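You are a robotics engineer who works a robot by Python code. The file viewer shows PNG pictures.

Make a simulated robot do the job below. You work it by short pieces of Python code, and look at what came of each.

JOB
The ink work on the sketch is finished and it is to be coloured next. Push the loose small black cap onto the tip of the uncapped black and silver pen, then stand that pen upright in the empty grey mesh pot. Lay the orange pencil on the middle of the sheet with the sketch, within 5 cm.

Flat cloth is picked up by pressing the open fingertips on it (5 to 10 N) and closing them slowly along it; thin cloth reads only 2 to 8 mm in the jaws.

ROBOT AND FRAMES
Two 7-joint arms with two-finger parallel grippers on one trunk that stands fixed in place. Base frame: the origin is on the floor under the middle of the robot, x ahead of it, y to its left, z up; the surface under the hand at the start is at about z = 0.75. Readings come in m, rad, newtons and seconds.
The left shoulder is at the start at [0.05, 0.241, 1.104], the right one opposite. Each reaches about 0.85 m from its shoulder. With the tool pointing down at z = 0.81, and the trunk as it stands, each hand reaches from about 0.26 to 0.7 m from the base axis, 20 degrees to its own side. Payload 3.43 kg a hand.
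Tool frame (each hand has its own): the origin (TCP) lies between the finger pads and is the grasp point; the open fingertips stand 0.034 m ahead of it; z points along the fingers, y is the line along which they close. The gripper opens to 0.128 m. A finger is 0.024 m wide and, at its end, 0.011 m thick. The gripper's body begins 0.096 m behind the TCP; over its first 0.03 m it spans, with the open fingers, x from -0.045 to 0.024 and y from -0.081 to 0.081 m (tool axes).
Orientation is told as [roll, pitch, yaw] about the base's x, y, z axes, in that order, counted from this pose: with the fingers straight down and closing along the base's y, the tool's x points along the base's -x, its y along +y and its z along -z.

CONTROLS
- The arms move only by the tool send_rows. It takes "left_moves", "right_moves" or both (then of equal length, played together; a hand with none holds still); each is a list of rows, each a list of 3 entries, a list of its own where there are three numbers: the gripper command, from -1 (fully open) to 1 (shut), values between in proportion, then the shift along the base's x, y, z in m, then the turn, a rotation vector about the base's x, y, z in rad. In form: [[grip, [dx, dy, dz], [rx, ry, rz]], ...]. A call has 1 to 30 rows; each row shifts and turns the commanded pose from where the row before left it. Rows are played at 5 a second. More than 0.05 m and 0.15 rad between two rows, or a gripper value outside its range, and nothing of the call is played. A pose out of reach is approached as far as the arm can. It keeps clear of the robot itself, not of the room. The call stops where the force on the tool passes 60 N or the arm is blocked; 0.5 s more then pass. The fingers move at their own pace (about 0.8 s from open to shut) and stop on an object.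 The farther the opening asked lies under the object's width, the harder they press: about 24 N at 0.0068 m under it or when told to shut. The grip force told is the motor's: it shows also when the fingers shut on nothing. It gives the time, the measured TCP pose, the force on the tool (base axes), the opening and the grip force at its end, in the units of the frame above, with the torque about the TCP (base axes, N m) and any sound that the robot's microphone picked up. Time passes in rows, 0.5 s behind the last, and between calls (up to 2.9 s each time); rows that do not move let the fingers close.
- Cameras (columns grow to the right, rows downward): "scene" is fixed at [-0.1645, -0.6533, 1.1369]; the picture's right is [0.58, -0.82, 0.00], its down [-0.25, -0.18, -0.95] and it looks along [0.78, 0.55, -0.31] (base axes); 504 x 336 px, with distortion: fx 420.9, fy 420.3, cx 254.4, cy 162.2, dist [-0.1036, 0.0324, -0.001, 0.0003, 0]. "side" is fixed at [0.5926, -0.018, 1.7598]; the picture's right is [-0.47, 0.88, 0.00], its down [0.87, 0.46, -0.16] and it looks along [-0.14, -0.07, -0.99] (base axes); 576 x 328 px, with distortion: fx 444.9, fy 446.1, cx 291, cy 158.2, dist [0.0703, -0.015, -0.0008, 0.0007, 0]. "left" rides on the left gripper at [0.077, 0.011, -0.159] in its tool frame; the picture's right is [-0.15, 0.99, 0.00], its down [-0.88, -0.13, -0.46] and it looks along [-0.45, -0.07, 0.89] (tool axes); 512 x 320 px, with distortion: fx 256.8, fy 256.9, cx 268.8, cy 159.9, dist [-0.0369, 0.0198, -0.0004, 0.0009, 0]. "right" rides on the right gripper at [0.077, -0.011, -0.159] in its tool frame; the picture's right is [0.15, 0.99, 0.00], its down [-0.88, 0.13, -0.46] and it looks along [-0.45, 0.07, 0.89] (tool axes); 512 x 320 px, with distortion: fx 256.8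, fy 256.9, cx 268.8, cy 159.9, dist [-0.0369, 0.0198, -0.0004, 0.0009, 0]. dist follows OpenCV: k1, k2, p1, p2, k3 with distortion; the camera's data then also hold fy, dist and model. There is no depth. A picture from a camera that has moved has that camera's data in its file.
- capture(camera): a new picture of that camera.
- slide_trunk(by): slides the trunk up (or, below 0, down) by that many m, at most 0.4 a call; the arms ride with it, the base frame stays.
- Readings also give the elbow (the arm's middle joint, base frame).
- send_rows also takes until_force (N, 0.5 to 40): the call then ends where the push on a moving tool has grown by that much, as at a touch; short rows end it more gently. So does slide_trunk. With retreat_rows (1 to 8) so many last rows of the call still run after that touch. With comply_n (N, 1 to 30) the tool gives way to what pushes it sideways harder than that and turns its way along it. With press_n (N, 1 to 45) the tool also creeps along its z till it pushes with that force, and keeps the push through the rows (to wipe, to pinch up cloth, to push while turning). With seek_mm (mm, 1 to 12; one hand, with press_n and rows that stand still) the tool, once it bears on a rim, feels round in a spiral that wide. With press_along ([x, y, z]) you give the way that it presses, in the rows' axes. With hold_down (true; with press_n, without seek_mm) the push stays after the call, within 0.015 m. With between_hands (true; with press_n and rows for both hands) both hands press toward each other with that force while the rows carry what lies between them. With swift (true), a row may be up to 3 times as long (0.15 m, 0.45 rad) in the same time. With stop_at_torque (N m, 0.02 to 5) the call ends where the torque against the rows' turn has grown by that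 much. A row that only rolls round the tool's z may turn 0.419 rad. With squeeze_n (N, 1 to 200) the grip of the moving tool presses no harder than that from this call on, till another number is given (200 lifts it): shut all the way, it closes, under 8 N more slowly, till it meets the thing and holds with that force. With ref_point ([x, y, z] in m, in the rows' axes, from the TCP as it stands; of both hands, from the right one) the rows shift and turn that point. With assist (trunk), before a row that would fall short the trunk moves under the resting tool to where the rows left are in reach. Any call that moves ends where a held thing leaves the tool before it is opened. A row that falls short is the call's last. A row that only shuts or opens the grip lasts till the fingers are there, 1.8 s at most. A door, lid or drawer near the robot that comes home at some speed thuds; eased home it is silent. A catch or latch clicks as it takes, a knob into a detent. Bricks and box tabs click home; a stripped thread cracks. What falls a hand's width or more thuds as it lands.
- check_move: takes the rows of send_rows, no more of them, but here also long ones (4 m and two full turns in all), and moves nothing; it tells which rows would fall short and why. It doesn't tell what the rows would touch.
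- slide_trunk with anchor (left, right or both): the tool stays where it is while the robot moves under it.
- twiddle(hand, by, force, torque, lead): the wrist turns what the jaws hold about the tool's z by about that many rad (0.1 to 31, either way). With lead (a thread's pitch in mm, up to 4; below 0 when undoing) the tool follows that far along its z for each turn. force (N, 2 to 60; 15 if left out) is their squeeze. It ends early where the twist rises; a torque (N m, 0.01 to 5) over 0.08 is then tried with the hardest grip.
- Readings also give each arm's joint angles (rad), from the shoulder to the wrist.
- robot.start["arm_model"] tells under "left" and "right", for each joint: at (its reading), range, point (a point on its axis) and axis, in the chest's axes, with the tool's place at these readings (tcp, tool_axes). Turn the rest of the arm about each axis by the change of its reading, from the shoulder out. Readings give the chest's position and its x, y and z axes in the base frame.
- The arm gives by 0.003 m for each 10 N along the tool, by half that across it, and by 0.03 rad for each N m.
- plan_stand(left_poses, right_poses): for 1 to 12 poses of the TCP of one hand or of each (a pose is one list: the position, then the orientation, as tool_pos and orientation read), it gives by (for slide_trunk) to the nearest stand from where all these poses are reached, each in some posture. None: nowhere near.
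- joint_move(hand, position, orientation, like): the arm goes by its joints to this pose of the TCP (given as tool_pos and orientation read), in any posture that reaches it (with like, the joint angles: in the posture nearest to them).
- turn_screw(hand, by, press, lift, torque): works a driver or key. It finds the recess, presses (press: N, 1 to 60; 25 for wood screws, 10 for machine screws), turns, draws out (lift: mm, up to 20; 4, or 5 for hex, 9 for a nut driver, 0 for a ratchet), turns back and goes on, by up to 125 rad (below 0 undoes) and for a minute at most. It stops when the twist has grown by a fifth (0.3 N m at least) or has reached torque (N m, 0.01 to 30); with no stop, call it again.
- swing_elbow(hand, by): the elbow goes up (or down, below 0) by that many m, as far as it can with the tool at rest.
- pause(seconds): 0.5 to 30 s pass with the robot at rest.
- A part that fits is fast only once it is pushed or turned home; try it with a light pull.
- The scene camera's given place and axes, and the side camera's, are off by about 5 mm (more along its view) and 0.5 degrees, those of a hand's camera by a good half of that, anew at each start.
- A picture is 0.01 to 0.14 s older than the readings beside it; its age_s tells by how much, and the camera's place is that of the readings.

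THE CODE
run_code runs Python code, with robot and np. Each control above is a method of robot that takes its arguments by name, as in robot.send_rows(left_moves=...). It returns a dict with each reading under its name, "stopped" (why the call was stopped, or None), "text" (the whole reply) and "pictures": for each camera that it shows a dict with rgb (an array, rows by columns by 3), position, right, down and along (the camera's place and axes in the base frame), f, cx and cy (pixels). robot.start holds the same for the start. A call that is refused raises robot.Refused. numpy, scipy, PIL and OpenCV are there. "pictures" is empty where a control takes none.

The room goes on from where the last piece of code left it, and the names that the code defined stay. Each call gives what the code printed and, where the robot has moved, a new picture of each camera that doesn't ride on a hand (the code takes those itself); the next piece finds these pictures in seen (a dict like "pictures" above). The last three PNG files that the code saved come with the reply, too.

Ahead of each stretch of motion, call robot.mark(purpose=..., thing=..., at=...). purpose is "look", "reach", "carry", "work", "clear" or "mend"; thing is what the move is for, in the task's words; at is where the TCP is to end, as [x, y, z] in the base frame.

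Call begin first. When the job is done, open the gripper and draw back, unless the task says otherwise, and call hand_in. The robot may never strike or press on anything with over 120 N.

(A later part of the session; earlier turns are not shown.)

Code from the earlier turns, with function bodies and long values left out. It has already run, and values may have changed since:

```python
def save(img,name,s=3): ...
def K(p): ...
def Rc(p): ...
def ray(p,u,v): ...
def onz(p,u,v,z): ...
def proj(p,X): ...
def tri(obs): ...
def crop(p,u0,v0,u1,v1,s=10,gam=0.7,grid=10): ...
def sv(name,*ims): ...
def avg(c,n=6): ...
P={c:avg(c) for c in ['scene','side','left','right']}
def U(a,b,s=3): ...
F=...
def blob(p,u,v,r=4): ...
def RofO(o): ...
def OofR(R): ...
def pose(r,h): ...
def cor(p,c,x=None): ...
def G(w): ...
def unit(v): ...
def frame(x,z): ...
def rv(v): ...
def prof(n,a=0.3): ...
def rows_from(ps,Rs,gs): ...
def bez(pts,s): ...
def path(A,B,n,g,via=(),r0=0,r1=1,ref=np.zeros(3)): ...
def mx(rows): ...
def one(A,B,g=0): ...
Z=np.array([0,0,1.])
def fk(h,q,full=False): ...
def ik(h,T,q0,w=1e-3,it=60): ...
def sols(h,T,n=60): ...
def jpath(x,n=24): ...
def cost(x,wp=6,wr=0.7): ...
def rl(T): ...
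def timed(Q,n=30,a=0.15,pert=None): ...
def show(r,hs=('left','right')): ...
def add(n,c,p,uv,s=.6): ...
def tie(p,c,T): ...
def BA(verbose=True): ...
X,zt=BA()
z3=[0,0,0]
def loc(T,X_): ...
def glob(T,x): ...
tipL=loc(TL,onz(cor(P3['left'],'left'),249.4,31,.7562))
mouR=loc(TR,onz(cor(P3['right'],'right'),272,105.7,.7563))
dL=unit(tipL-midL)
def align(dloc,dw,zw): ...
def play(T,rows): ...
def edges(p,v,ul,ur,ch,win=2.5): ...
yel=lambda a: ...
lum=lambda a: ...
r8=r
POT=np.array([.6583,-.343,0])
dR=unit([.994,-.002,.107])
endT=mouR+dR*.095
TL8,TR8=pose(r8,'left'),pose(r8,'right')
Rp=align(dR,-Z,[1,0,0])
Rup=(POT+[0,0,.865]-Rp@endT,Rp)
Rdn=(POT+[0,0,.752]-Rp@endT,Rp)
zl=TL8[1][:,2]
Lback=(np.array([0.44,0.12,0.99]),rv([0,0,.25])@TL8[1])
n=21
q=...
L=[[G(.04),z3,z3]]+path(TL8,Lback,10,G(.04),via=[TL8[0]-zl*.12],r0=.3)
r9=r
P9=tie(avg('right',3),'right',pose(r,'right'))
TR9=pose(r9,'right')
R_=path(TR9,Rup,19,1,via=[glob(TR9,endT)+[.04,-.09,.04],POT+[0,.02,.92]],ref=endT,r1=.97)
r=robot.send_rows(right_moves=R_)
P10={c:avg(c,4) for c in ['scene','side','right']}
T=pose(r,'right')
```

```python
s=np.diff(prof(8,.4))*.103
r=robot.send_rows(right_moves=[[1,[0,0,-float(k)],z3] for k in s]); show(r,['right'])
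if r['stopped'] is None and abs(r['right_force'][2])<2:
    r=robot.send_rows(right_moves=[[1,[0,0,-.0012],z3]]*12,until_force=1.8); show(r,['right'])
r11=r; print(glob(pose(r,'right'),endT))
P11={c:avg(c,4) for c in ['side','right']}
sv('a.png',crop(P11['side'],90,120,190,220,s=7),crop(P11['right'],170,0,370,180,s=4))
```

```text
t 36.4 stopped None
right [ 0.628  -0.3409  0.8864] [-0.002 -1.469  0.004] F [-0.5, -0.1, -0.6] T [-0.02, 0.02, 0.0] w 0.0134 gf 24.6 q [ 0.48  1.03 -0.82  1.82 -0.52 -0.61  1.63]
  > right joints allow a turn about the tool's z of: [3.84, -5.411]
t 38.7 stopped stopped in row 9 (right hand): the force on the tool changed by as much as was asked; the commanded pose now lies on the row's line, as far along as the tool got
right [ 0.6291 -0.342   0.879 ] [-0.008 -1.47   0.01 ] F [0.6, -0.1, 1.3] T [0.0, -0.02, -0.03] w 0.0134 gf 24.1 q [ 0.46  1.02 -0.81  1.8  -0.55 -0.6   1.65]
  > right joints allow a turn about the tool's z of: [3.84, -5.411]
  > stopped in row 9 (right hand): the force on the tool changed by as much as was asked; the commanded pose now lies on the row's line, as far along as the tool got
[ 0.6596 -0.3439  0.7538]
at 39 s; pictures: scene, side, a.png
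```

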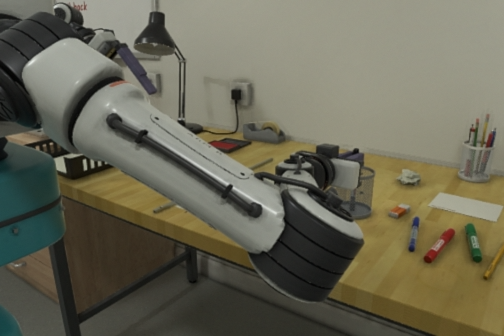

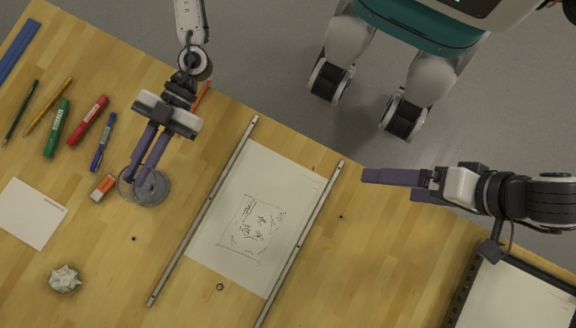

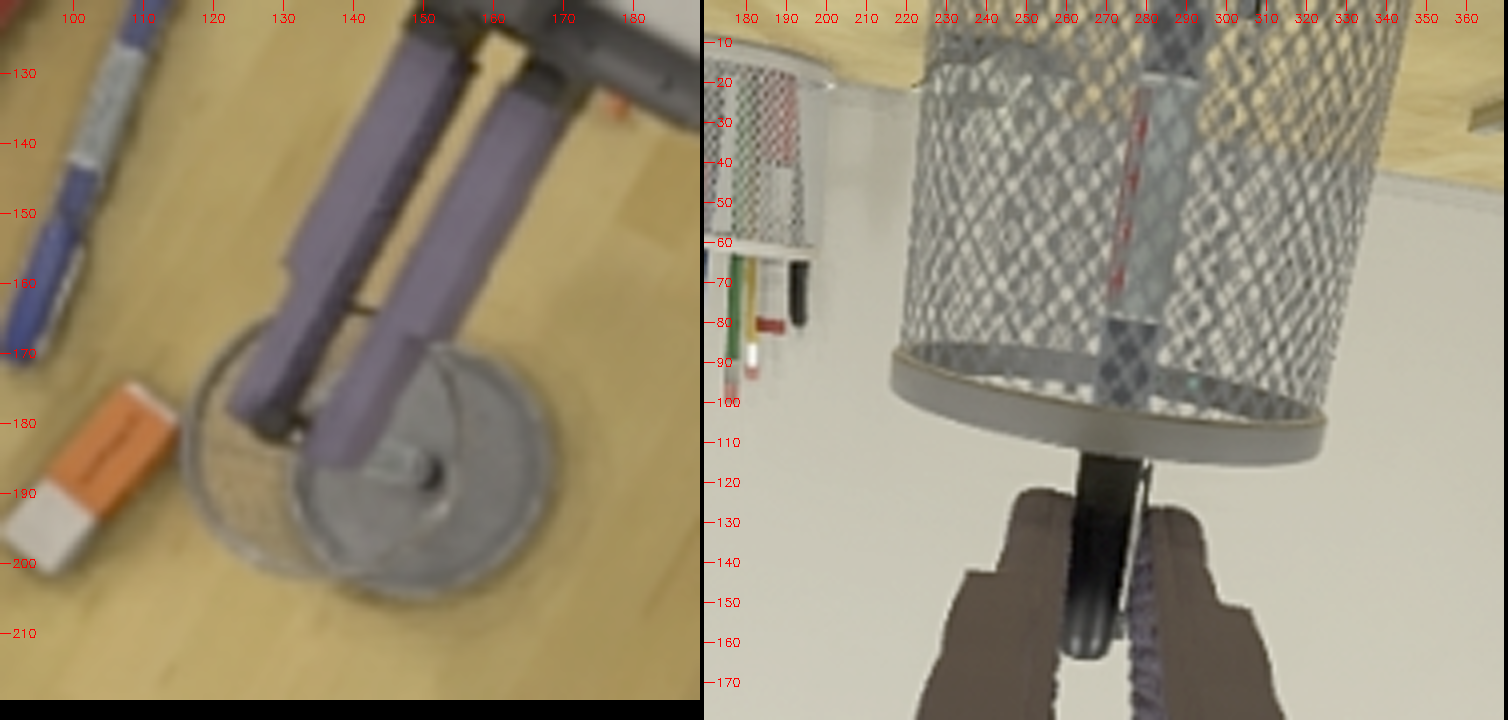

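```python
robot.mark(purpose='clear',thing='let go of the pen in the grey mesh pot',at=list(r11['right_tool_pos']))
r=robot.send_rows(right_moves=[[G(.018),z3,z3],[G(.036),z3,z3]]); show(r,['right']); r12=r
P12={c:avg(c,3) for c in ['side','right']}
sv('a.png',crop(P12['side'],90,120,190,220,s=7),crop(P12['right'],170,0,370,180,s=4))
```

```text
t 39.9 stopped None
right [ 0.6291 -0.342   0.8788] [-0.008 -1.47   0.01 ] F [-0.2, 0.5, 0.1] T [0.04, 0.0, -0.02] w 0.0365 gf 0.0 q [ 0.46  1.02 -0.81  1.8  -0.56 -0.6   1.65]
  > right joints allow a turn about the tool's z of: [3.84, -5.411]
at 40 s; pictures: scene, side, a.png
```

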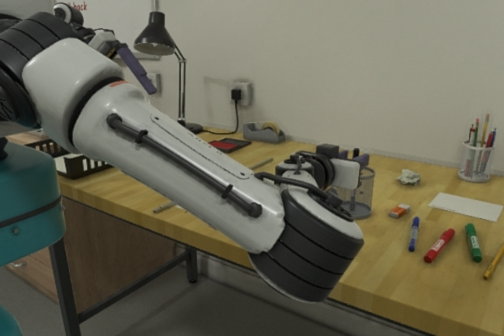

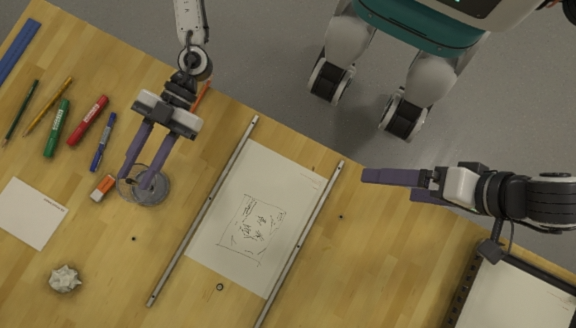

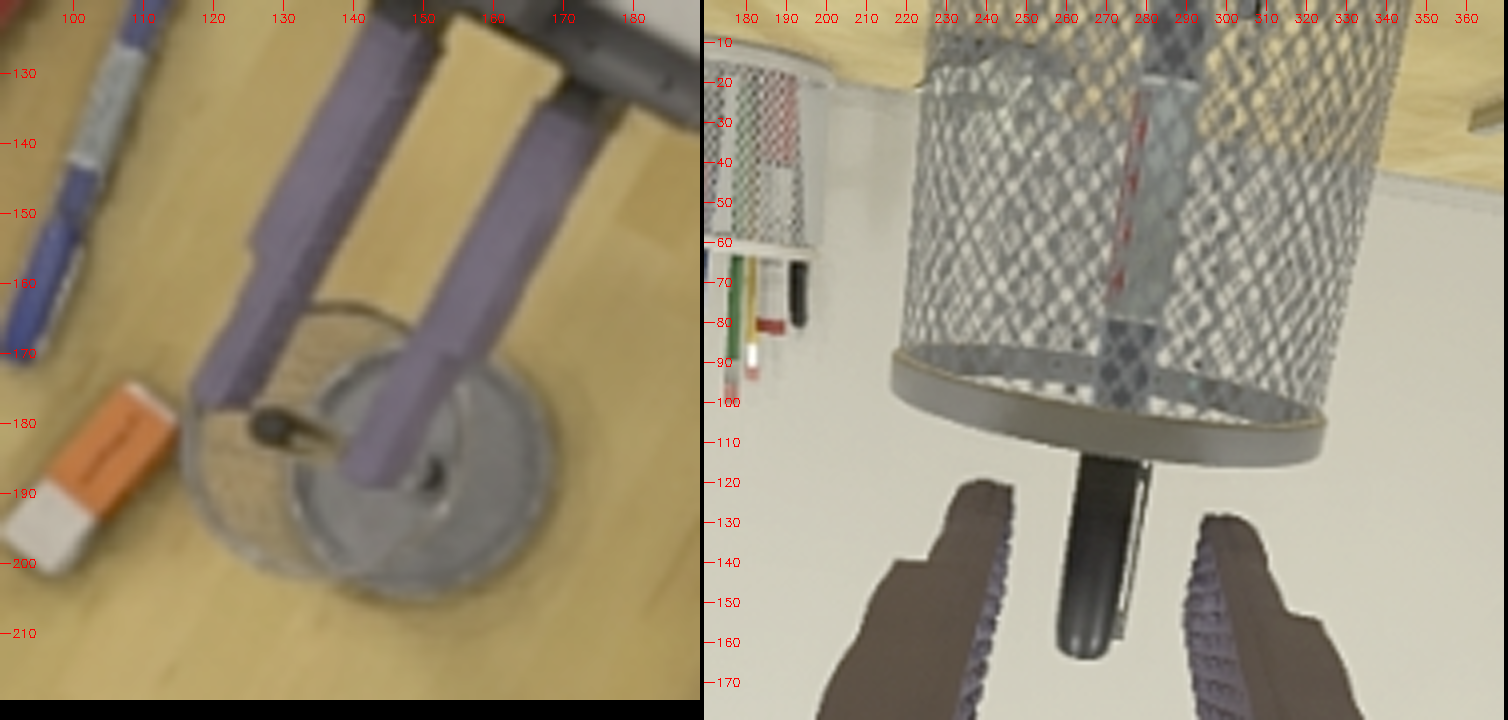

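```python
TR12=pose(r12,'right')
qd=unit((X['penciltip']-X['pencilend'])*[1,1,0]); Rq=frame(qd,-Z); qg=np.array([.448,-.3488,.785])
Qpre=(qg+[0,0,.04],Rq)
tipf=np.array([0,0,.034])
R_=path(TR12,Qpre,18,G(.036),via=[glob(TR12,tipf)+[-.14,0,.02],glob(Qpre,tipf)+[0,0,.08]],ref=tipf,r0=.08,r1=.95)
for B in play(TR12,R_)[::2]: print(glob(B,[.012,0,.034]).round(3),glob(B,[.1,-.011,-.159]).round(3),glob(B,[0,0,-.236]).round(3))
Qput=(np.array([.604,-.099,.786]),Rq)
t=robot.check_move(right_moves=R_+one(Qpre,(qg,Rq))+one((qg,Rq),Qpre)+one(Qpre,Qput))['text']; print(mx(R_),t)
if t.startswith('every') and mx(R_)[1]<.15:
    robot.mark(purpose='reach',thing='orange pencil',at=qg.tolist())
    r=robot.send_rows(right_moves=R_); show(r,['right']); r13=r
    P13=tie(avg('right',4),'right',pose(r,'right')); save(P13['rgb'],'a.png')
    print(proj(cor(P13,'right'),[X['penciltip'],X['pencilend'],[.448,-.3488,.754]])*3+1)
```

```text
[ 0.662 -0.342  0.863] [ 0.461 -0.353  0.795] [ 0.394 -0.342  0.903]
[ 0.645 -0.342  0.866] [ 0.444 -0.353  0.798] [ 0.378 -0.342  0.905]
[ 0.603 -0.342  0.87 ] [ 0.395 -0.354  0.825] [ 0.341 -0.343  0.939]
[ 0.553 -0.343  0.871] [ 0.341 -0.355  0.875] [ 0.316 -0.344  0.999]
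[ 0.512 -0.345  0.866] [ 0.307 -0.356  0.922] [ 0.311 -0.345  1.048]
[ 0.479 -0.346  0.857] [ 0.293 -0.358  0.959] [ 0.327 -0.347  1.081]
[ 0.455 -0.347  0.842] [ 0.299 -0.359  0.985] [ 0.361 -0.348  1.095]
[ 0.441 -0.348  0.821] [ 0.323 -0.36   0.997] [ 0.408 -0.349  1.089]
[ 0.436 -0.349  0.8  ] [ 0.348 -0.36   0.993] [ 0.448 -0.349  1.07 ]
[ 0.436 -0.349  0.791] [ 0.348 -0.36   0.984] [ 0.448 -0.349  1.061]
(np.float64(0.0232), np.float64(0.12)) every row is in reach
t 43.9 stopped None
right [ 0.4475 -0.3481  0.825 ] [0.    0.003 0.001] F [-1.0, 0.0, 0.2] T [0.02, 0.0, 0.02] w 0.0365 gf 0.0 q [ 0.94  1.05 -0.9   1.78  1.3  -1.74  0.61]
  > right joints allow a turn about the tool's z of: [2.443, -3.491]
[[853.1339  64.5204]
 [772.553  588.2304]
 [805.4691 372.5082]]
at 44 s; pictures: scene, side, a.png
```

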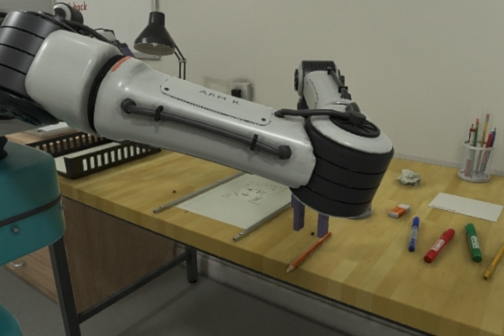

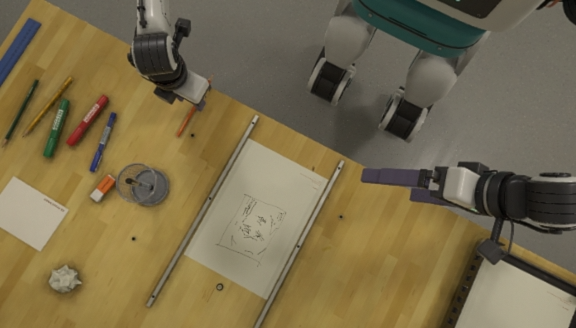

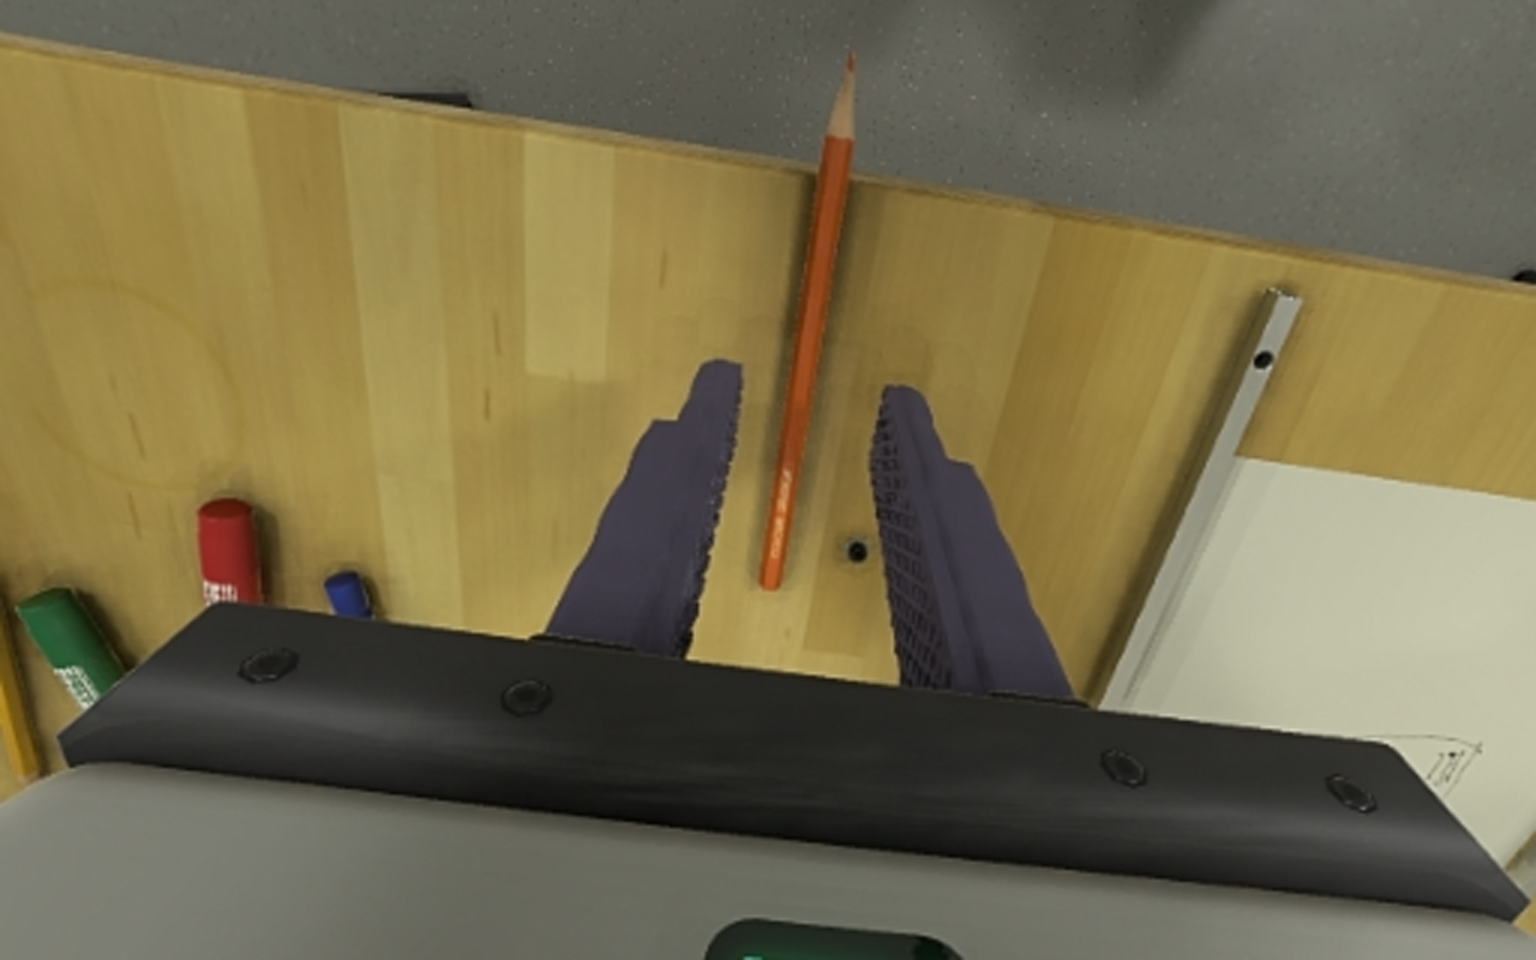

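```python
s=np.diff(prof(8,.3))
r=robot.send_rows(right_moves=[[G(.03),[0,-.0005*float(k),-.0398*float(k)],z3] for k in s],until_force=3); show(r,['right'])
if r['stopped'] is None:
    r=robot.send_rows(right_moves=[[G(.016),z3,z3],[1,z3,z3]]); show(r,['right'])
r14=r
P14=tie(avg('right',3),'right',pose(r,'right')); save(P14['rgb'],'a.png',2)
SC=np.mean([X['sh%d'%i] for i in (1,2,3,4)],0); print(SC)
```

```text
t 46.1 stopped None
right [ 0.4482 -0.3494  0.7858] [0.    0.003 0.001] F [-0.8, 0.0, -0.2] T [0.0, 0.0, -0.01] w 0.0302 gf 0.0 q [ 0.87  1.04 -0.92  1.76  1.25 -1.65  0.59]
  > right joints allow a turn about the tool's z of: [2.443, -3.491]
t 47.1 stopped None
right [ 0.4482 -0.3494  0.7857] [0.    0.003 0.001] F [-0.2, 0.3, 0.3] T [0.04, -0.02, -0.03] w 0.0073 gf 24.2 q [ 0.87  1.04 -0.92  1.76  1.25 -1.65  0.59]
  > right joints allow a turn about the tool's z of: [2.443, -3.491]
[ 0.6046 -0.0986  0.7519]
at 47 s; pictures: scene, side, a.png
```

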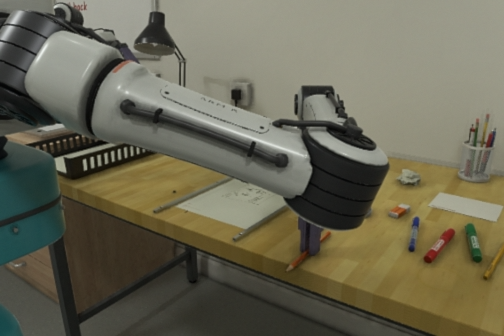

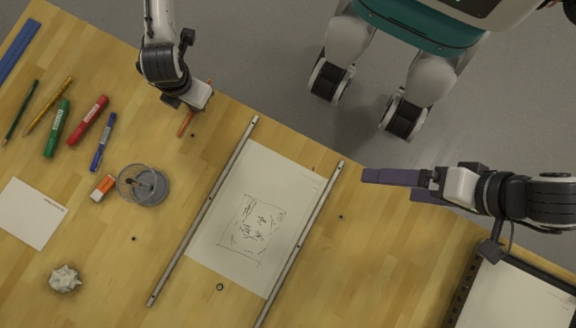

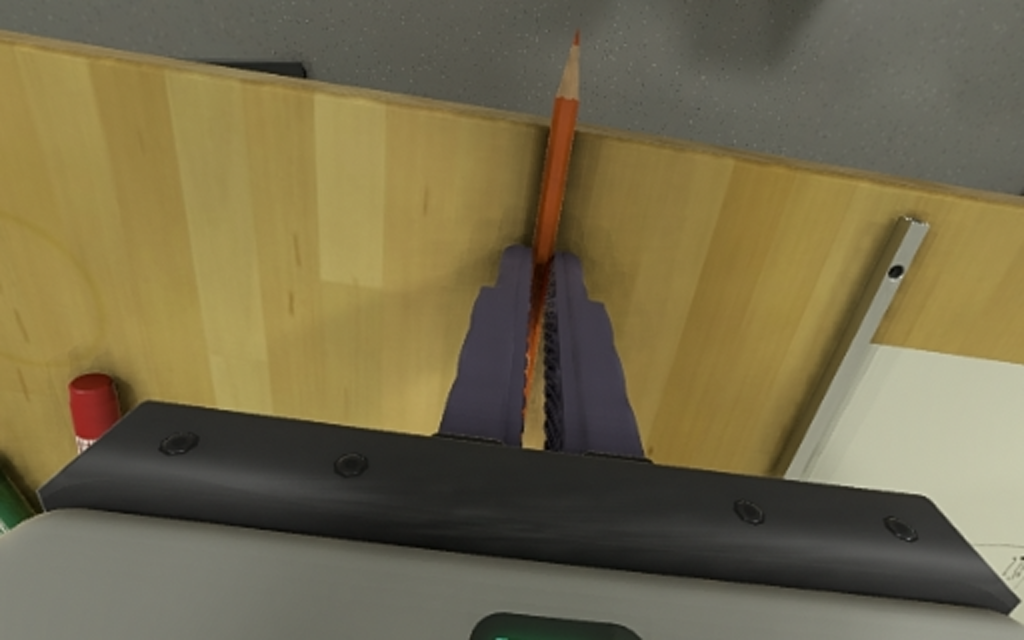

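```python
TR14=pose(r14,'right')
Qput=(np.array([.607,-.0986,TR14[0][2]+.006]),TR14[1])
R_=path(TR14,Qput,15,1,via=[TR14[0]+[0,0,.09],[.52,-.14,.85],Qput[0]+[0,0,.06]])
pts=[B[0] for B in play(TR14,R_)]
dmin=min(np.hypot(*(p+[.083,0,0]-POT)[:2]) for p in pts); print(dmin,mx(R_)); print(np.round(pts,3))
assert dmin>.09
robot.mark(purpose='carry',thing='orange pencil to the middle of the sheet with the sketch',at=(Qput[0]-[0,0,.006]).tolist())
r=robot.send_rows(right_moves=R_); show(r,['right'])
if r['stopped'] is None and r['right_gripper_width']>.005:
    r=robot.send_rows(right_moves=[[1,[0,0,-.0012],z3]]*7,until_force=1.8); show(r,['right'])
r15=r
P15=tie(avg('right',3),'right',pose(r,'right')); save(P15['rgb'],'a.png',2)
```

```text
0.11630630892700315 (np.float64(0.0396), np.float64(0.0))
[[ 0.448 -0.349  0.786]
 [ 0.448 -0.349  0.791]
 [ 0.45  -0.346  0.804]
 [ 0.454 -0.333  0.82 ]
 [ 0.464 -0.31   0.834]
 [ 0.478 -0.278  0.844]
 [ 0.495 -0.243  0.849]
 [ 0.515 -0.209  0.85 ]
 [ 0.535 -0.177  0.848]
 [ 0.555 -0.15   0.844]
 [ 0.573 -0.128  0.837]
 [ 0.589 -0.112  0.828]
 [ 0.6   -0.103  0.816]
 [ 0.605 -0.1    0.804]
 [ 0.607 -0.099  0.795]
 [ 0.607 -0.099  0.792]]
t 50.6 stopped None
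right [ 0.6073 -0.0985  0.7921] [0.    0.003 0.001] F [0.2, 0.1, 0.2] T [-0.01, 0.0, 0.01] w 0.0073 gf 24.3 q [ 1.29  0.11 -1.19  0.78  1.13 -1.61  0.61]
  > right joints allow a turn about the tool's z of: [2.443, -3.665]
t 52.6 stopped stopped in row 7 (right hand): the force on the tool changed by as much as was asked; the commanded pose now lies on the row's line, as far along as the tool got
right [ 0.6075 -0.0982  0.7849] [0.    0.003 0.001] F [-0.1, 0.8, 0.1] T [0.03, 0.03, 0.02] w 0.0073 gf 23.8 q [ 1.28  0.1  -1.19  0.76  1.13 -1.6   0.6 ]
  > right joints allow a turn about the tool's z of: [2.443, -3.491]
  > stopped in row 7 (right hand): the force on the tool changed by as much as was asked; the commanded pose now lies on the row's line, as far along as the tool got
at 53 s; pictures: scene, side, a.png
```

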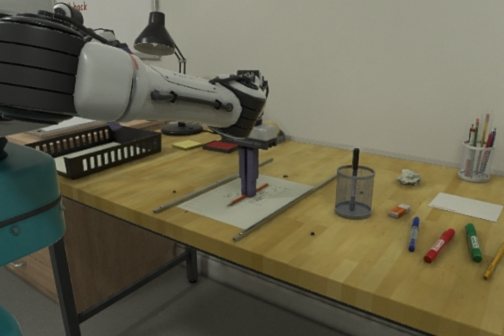

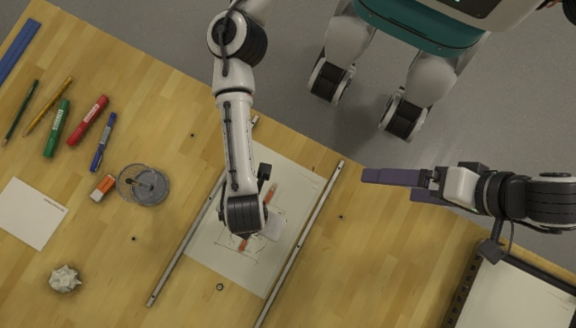

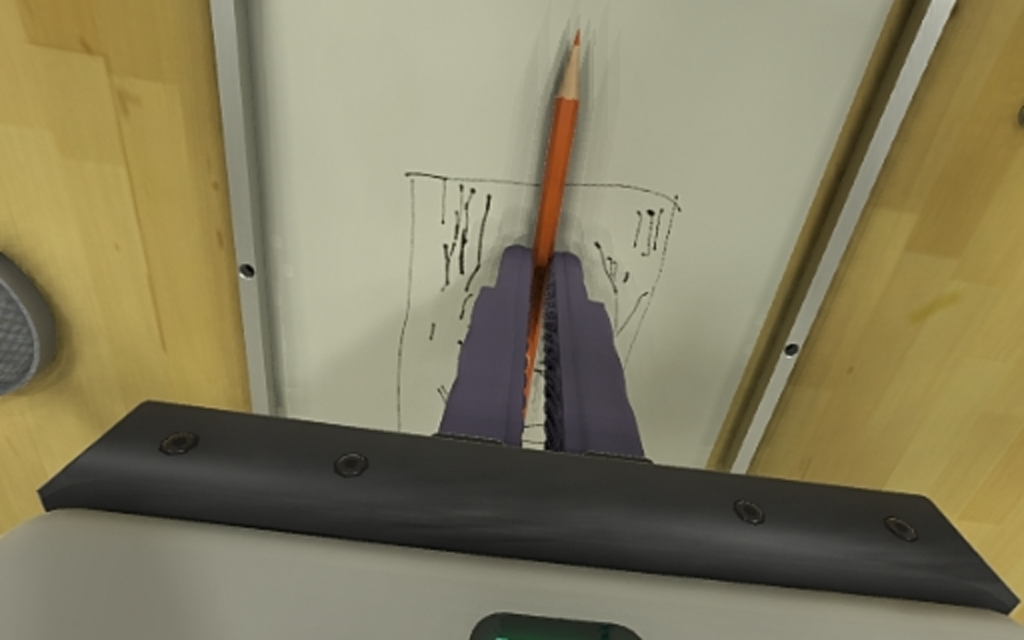

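```python
TR15=pose(r15,'right'); Rend=(np.array([.48,-.22,.96]),TR15[1])
R_=[[G(.03),z3,z3]]+path(TR15,Rend,11,G(.03),via=[TR15[0]+[0,0,.13]])
for i in range(4,12): R_[i][0]=float(np.interp(i,[3,9],[G(.03),-1]))
t=robot.check_move(right_moves=R_)['text']; print(t,mx(R_))
assert t.startswith('every')
robot.mark(purpose='clear',thing='let go of the orange pencil and draw back',at=Rend[0].tolist())
r=robot.send_rows(right_moves=R_); show(r); r16=r
PF={c:avg(c,4) for c in ['scene','side','right']}; tie(PF['right'],'right',pose(r,'right'))
save(PF['side']['rgb'],'a.png'); save(PF['scene']['rgb'],'b.png'); save(PF['right']['rgb'],'c.png')
```

```text
every row is in reach (np.float64(0.0343), np.float64(0.0))
t 55.9 stopped None
left [0.4379 0.1211 0.9884] [ 0.693  0.007 -2.894] F [-0.7, -0.3, 0.1] T [-0.02, 0.05, -0.01] w 0.128 gf 0.1 q [ 1.38  1.02 -1.11  2.02  1.83 -1.22 -1.91]
right [ 0.4804 -0.2209  0.9601] [0.002 0.001 0.001] F [-0.2, -0.6, 0.6] T [0.02, 0.0, -0.03] w 0.1277 gf 0.0 q [ 1.61  0.76 -1.34  1.67  1.63 -1.83  0.92]
  > right joints allow a turn about the tool's z of: [2.094, -3.84]
at 56 s; pictures: scene, side, a.png, b.png, c.png
```

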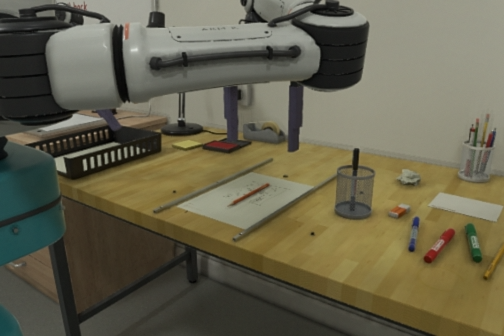

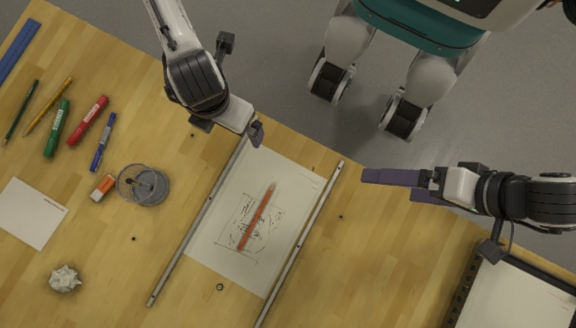

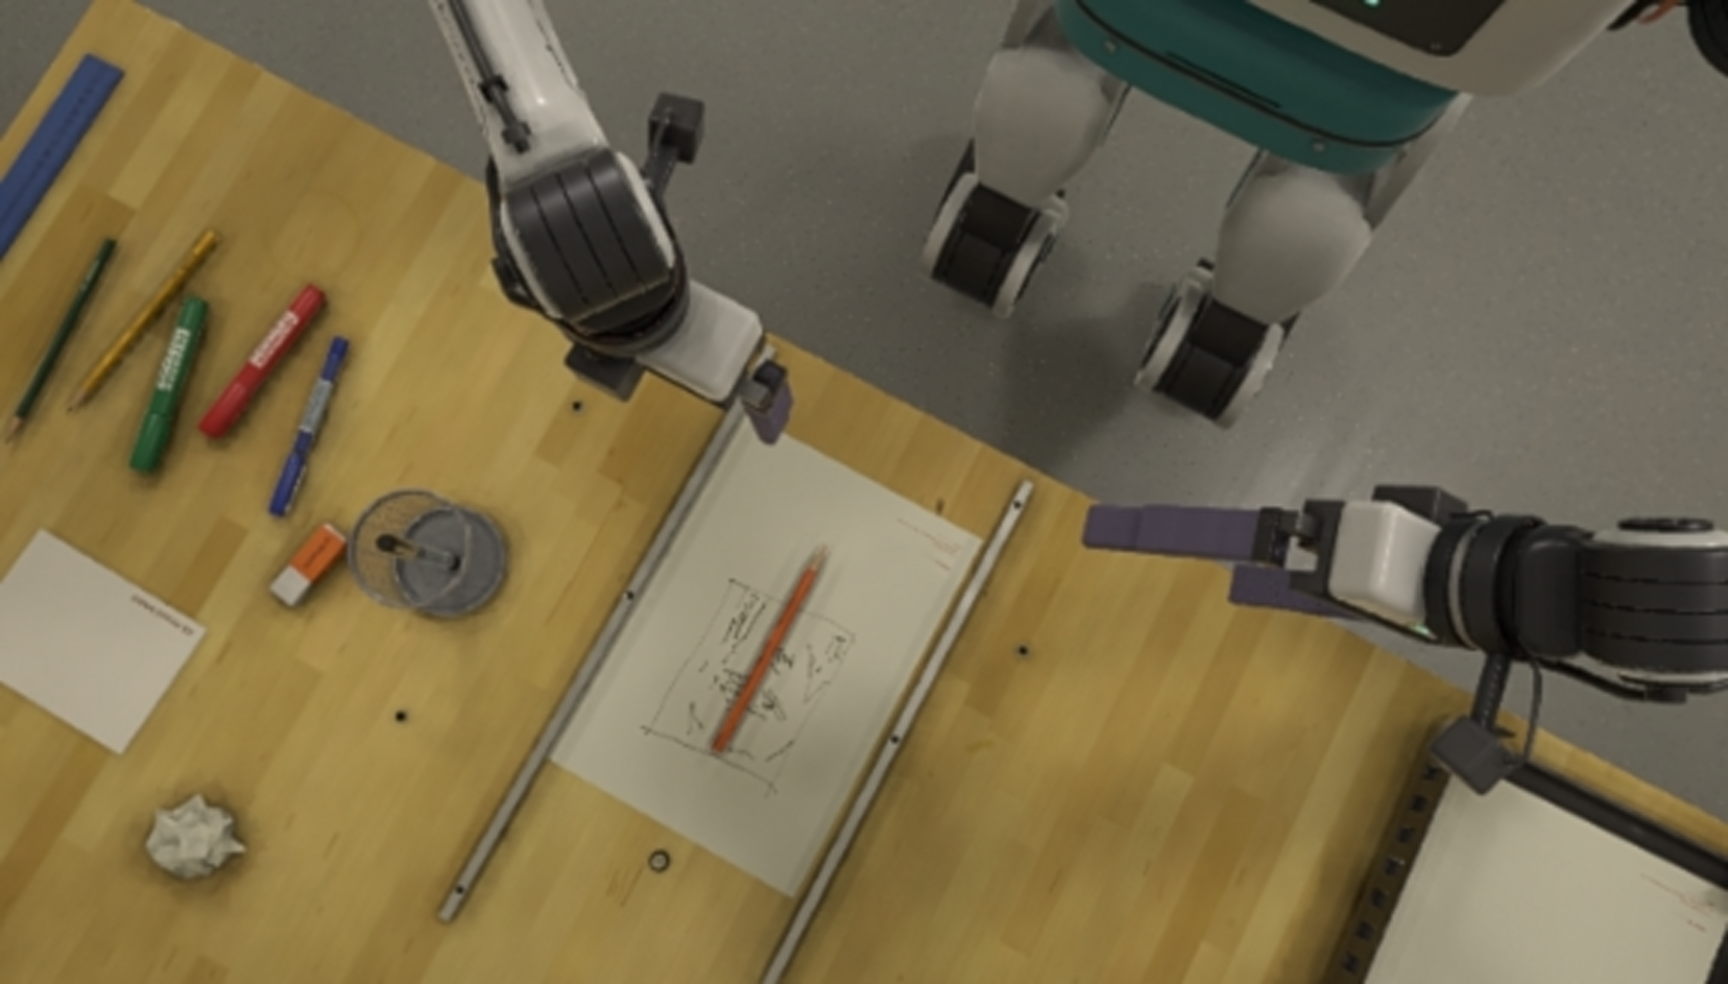

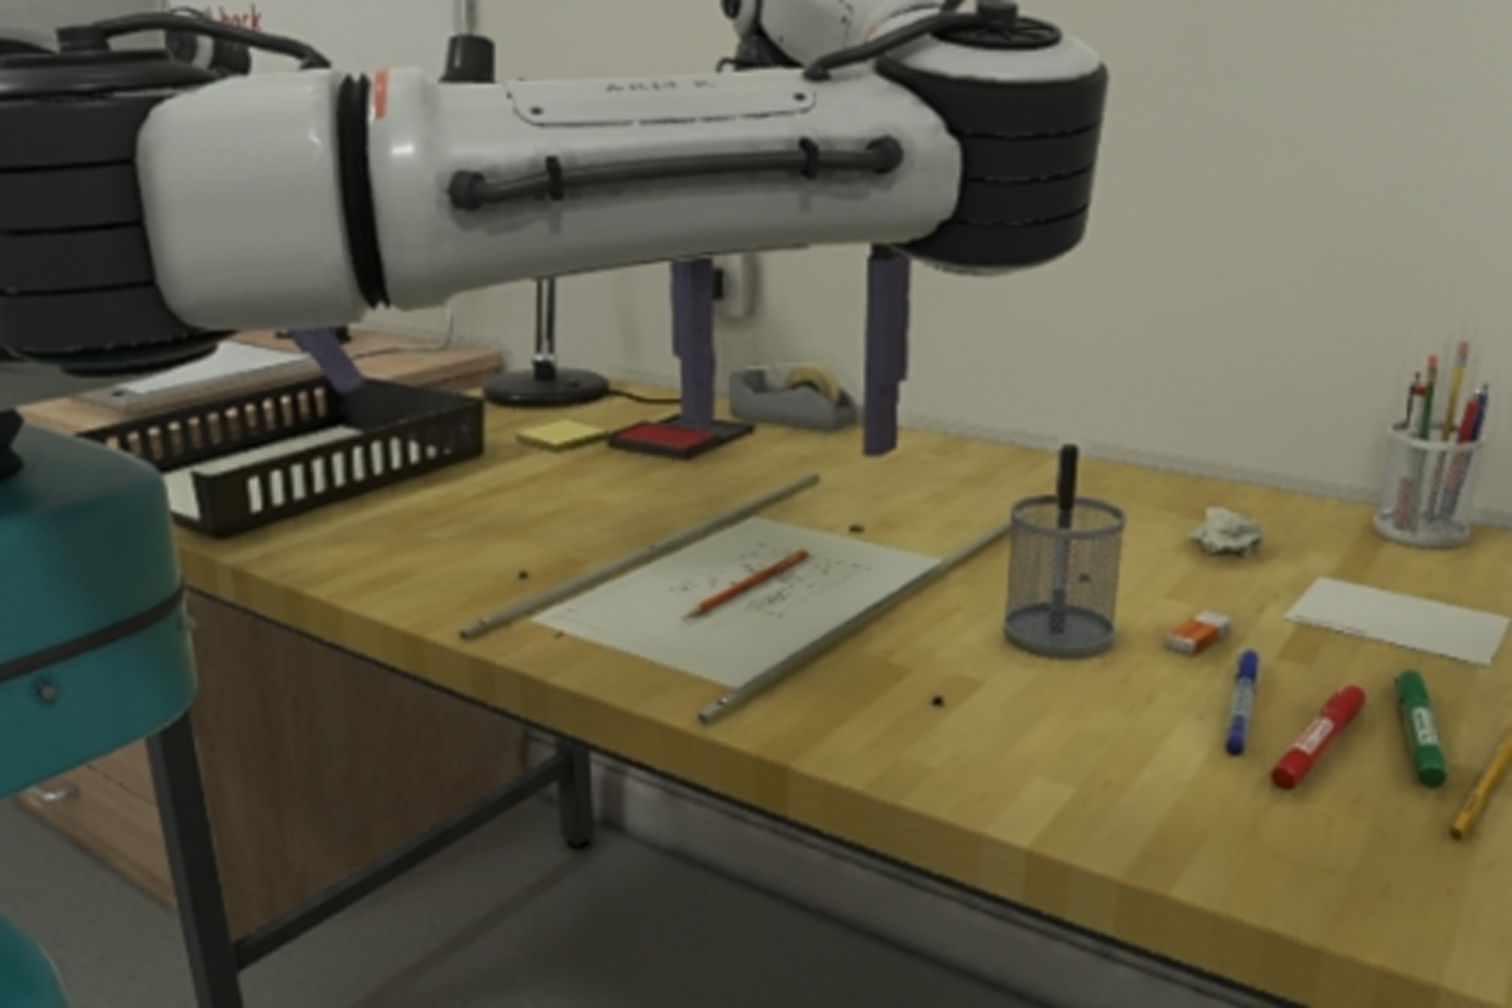

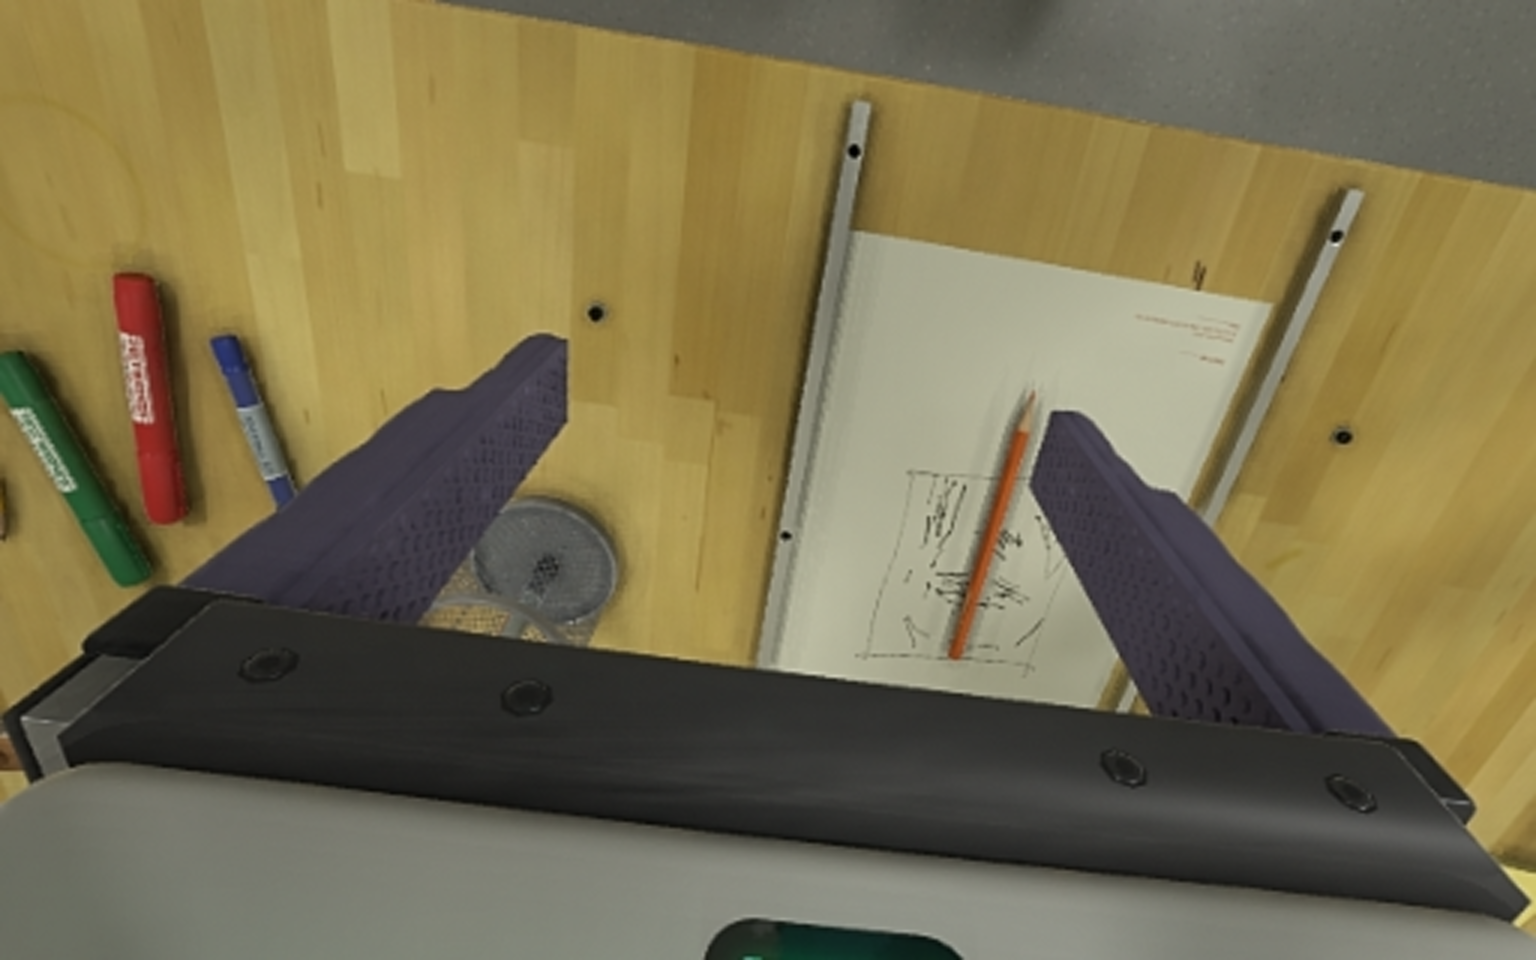

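```python
ps=cor(PF['side'],'side'); pc=cor(PF['scene'],'scene')
a_=onz(ps,*U(825,545),.755); b_=onz(ps,*U(716,751),.755)
mid=(onz(ps,*U(979,540),.751)+onz(ps,*U(549,760),.751))/2
print('pencil middle',(a_+b_)/2,'sheet middle',mid,'offset',np.linalg.norm(((a_+b_)/2-mid)[:2]))
print('sheet corner shift',onz(ps,*U(792,895),.751)-onz(ps,*U(797,897),.751))
top=tri([(ps,*U(386,543)),(pc,*U(1069,446))])[0]; bot=tri([(ps,*U(453,562)),(pc,*U(1057,633))])[0]
print(top,bot,np.linalg.norm(top-bot),np.degrees(np.arccos(unit(top-bot)[2])))
```

```text
pencil middle [ 0.6034 -0.0997  0.755 ] sheet middle [ 0.6056 -0.1021  0.751 ] offset 0.0032430887071432605
sheet corner shift [ 0.0005 -0.0039  0.    ]
[ 0.6596 -0.3405  0.8962] [ 0.6593 -0.3422  0.753 ] 0.14315481104595126 0.6749980743495065
at 56 s; pictures: none, as the robot has not moved
```

Request:
hand_in()

```text
Handed in.
```

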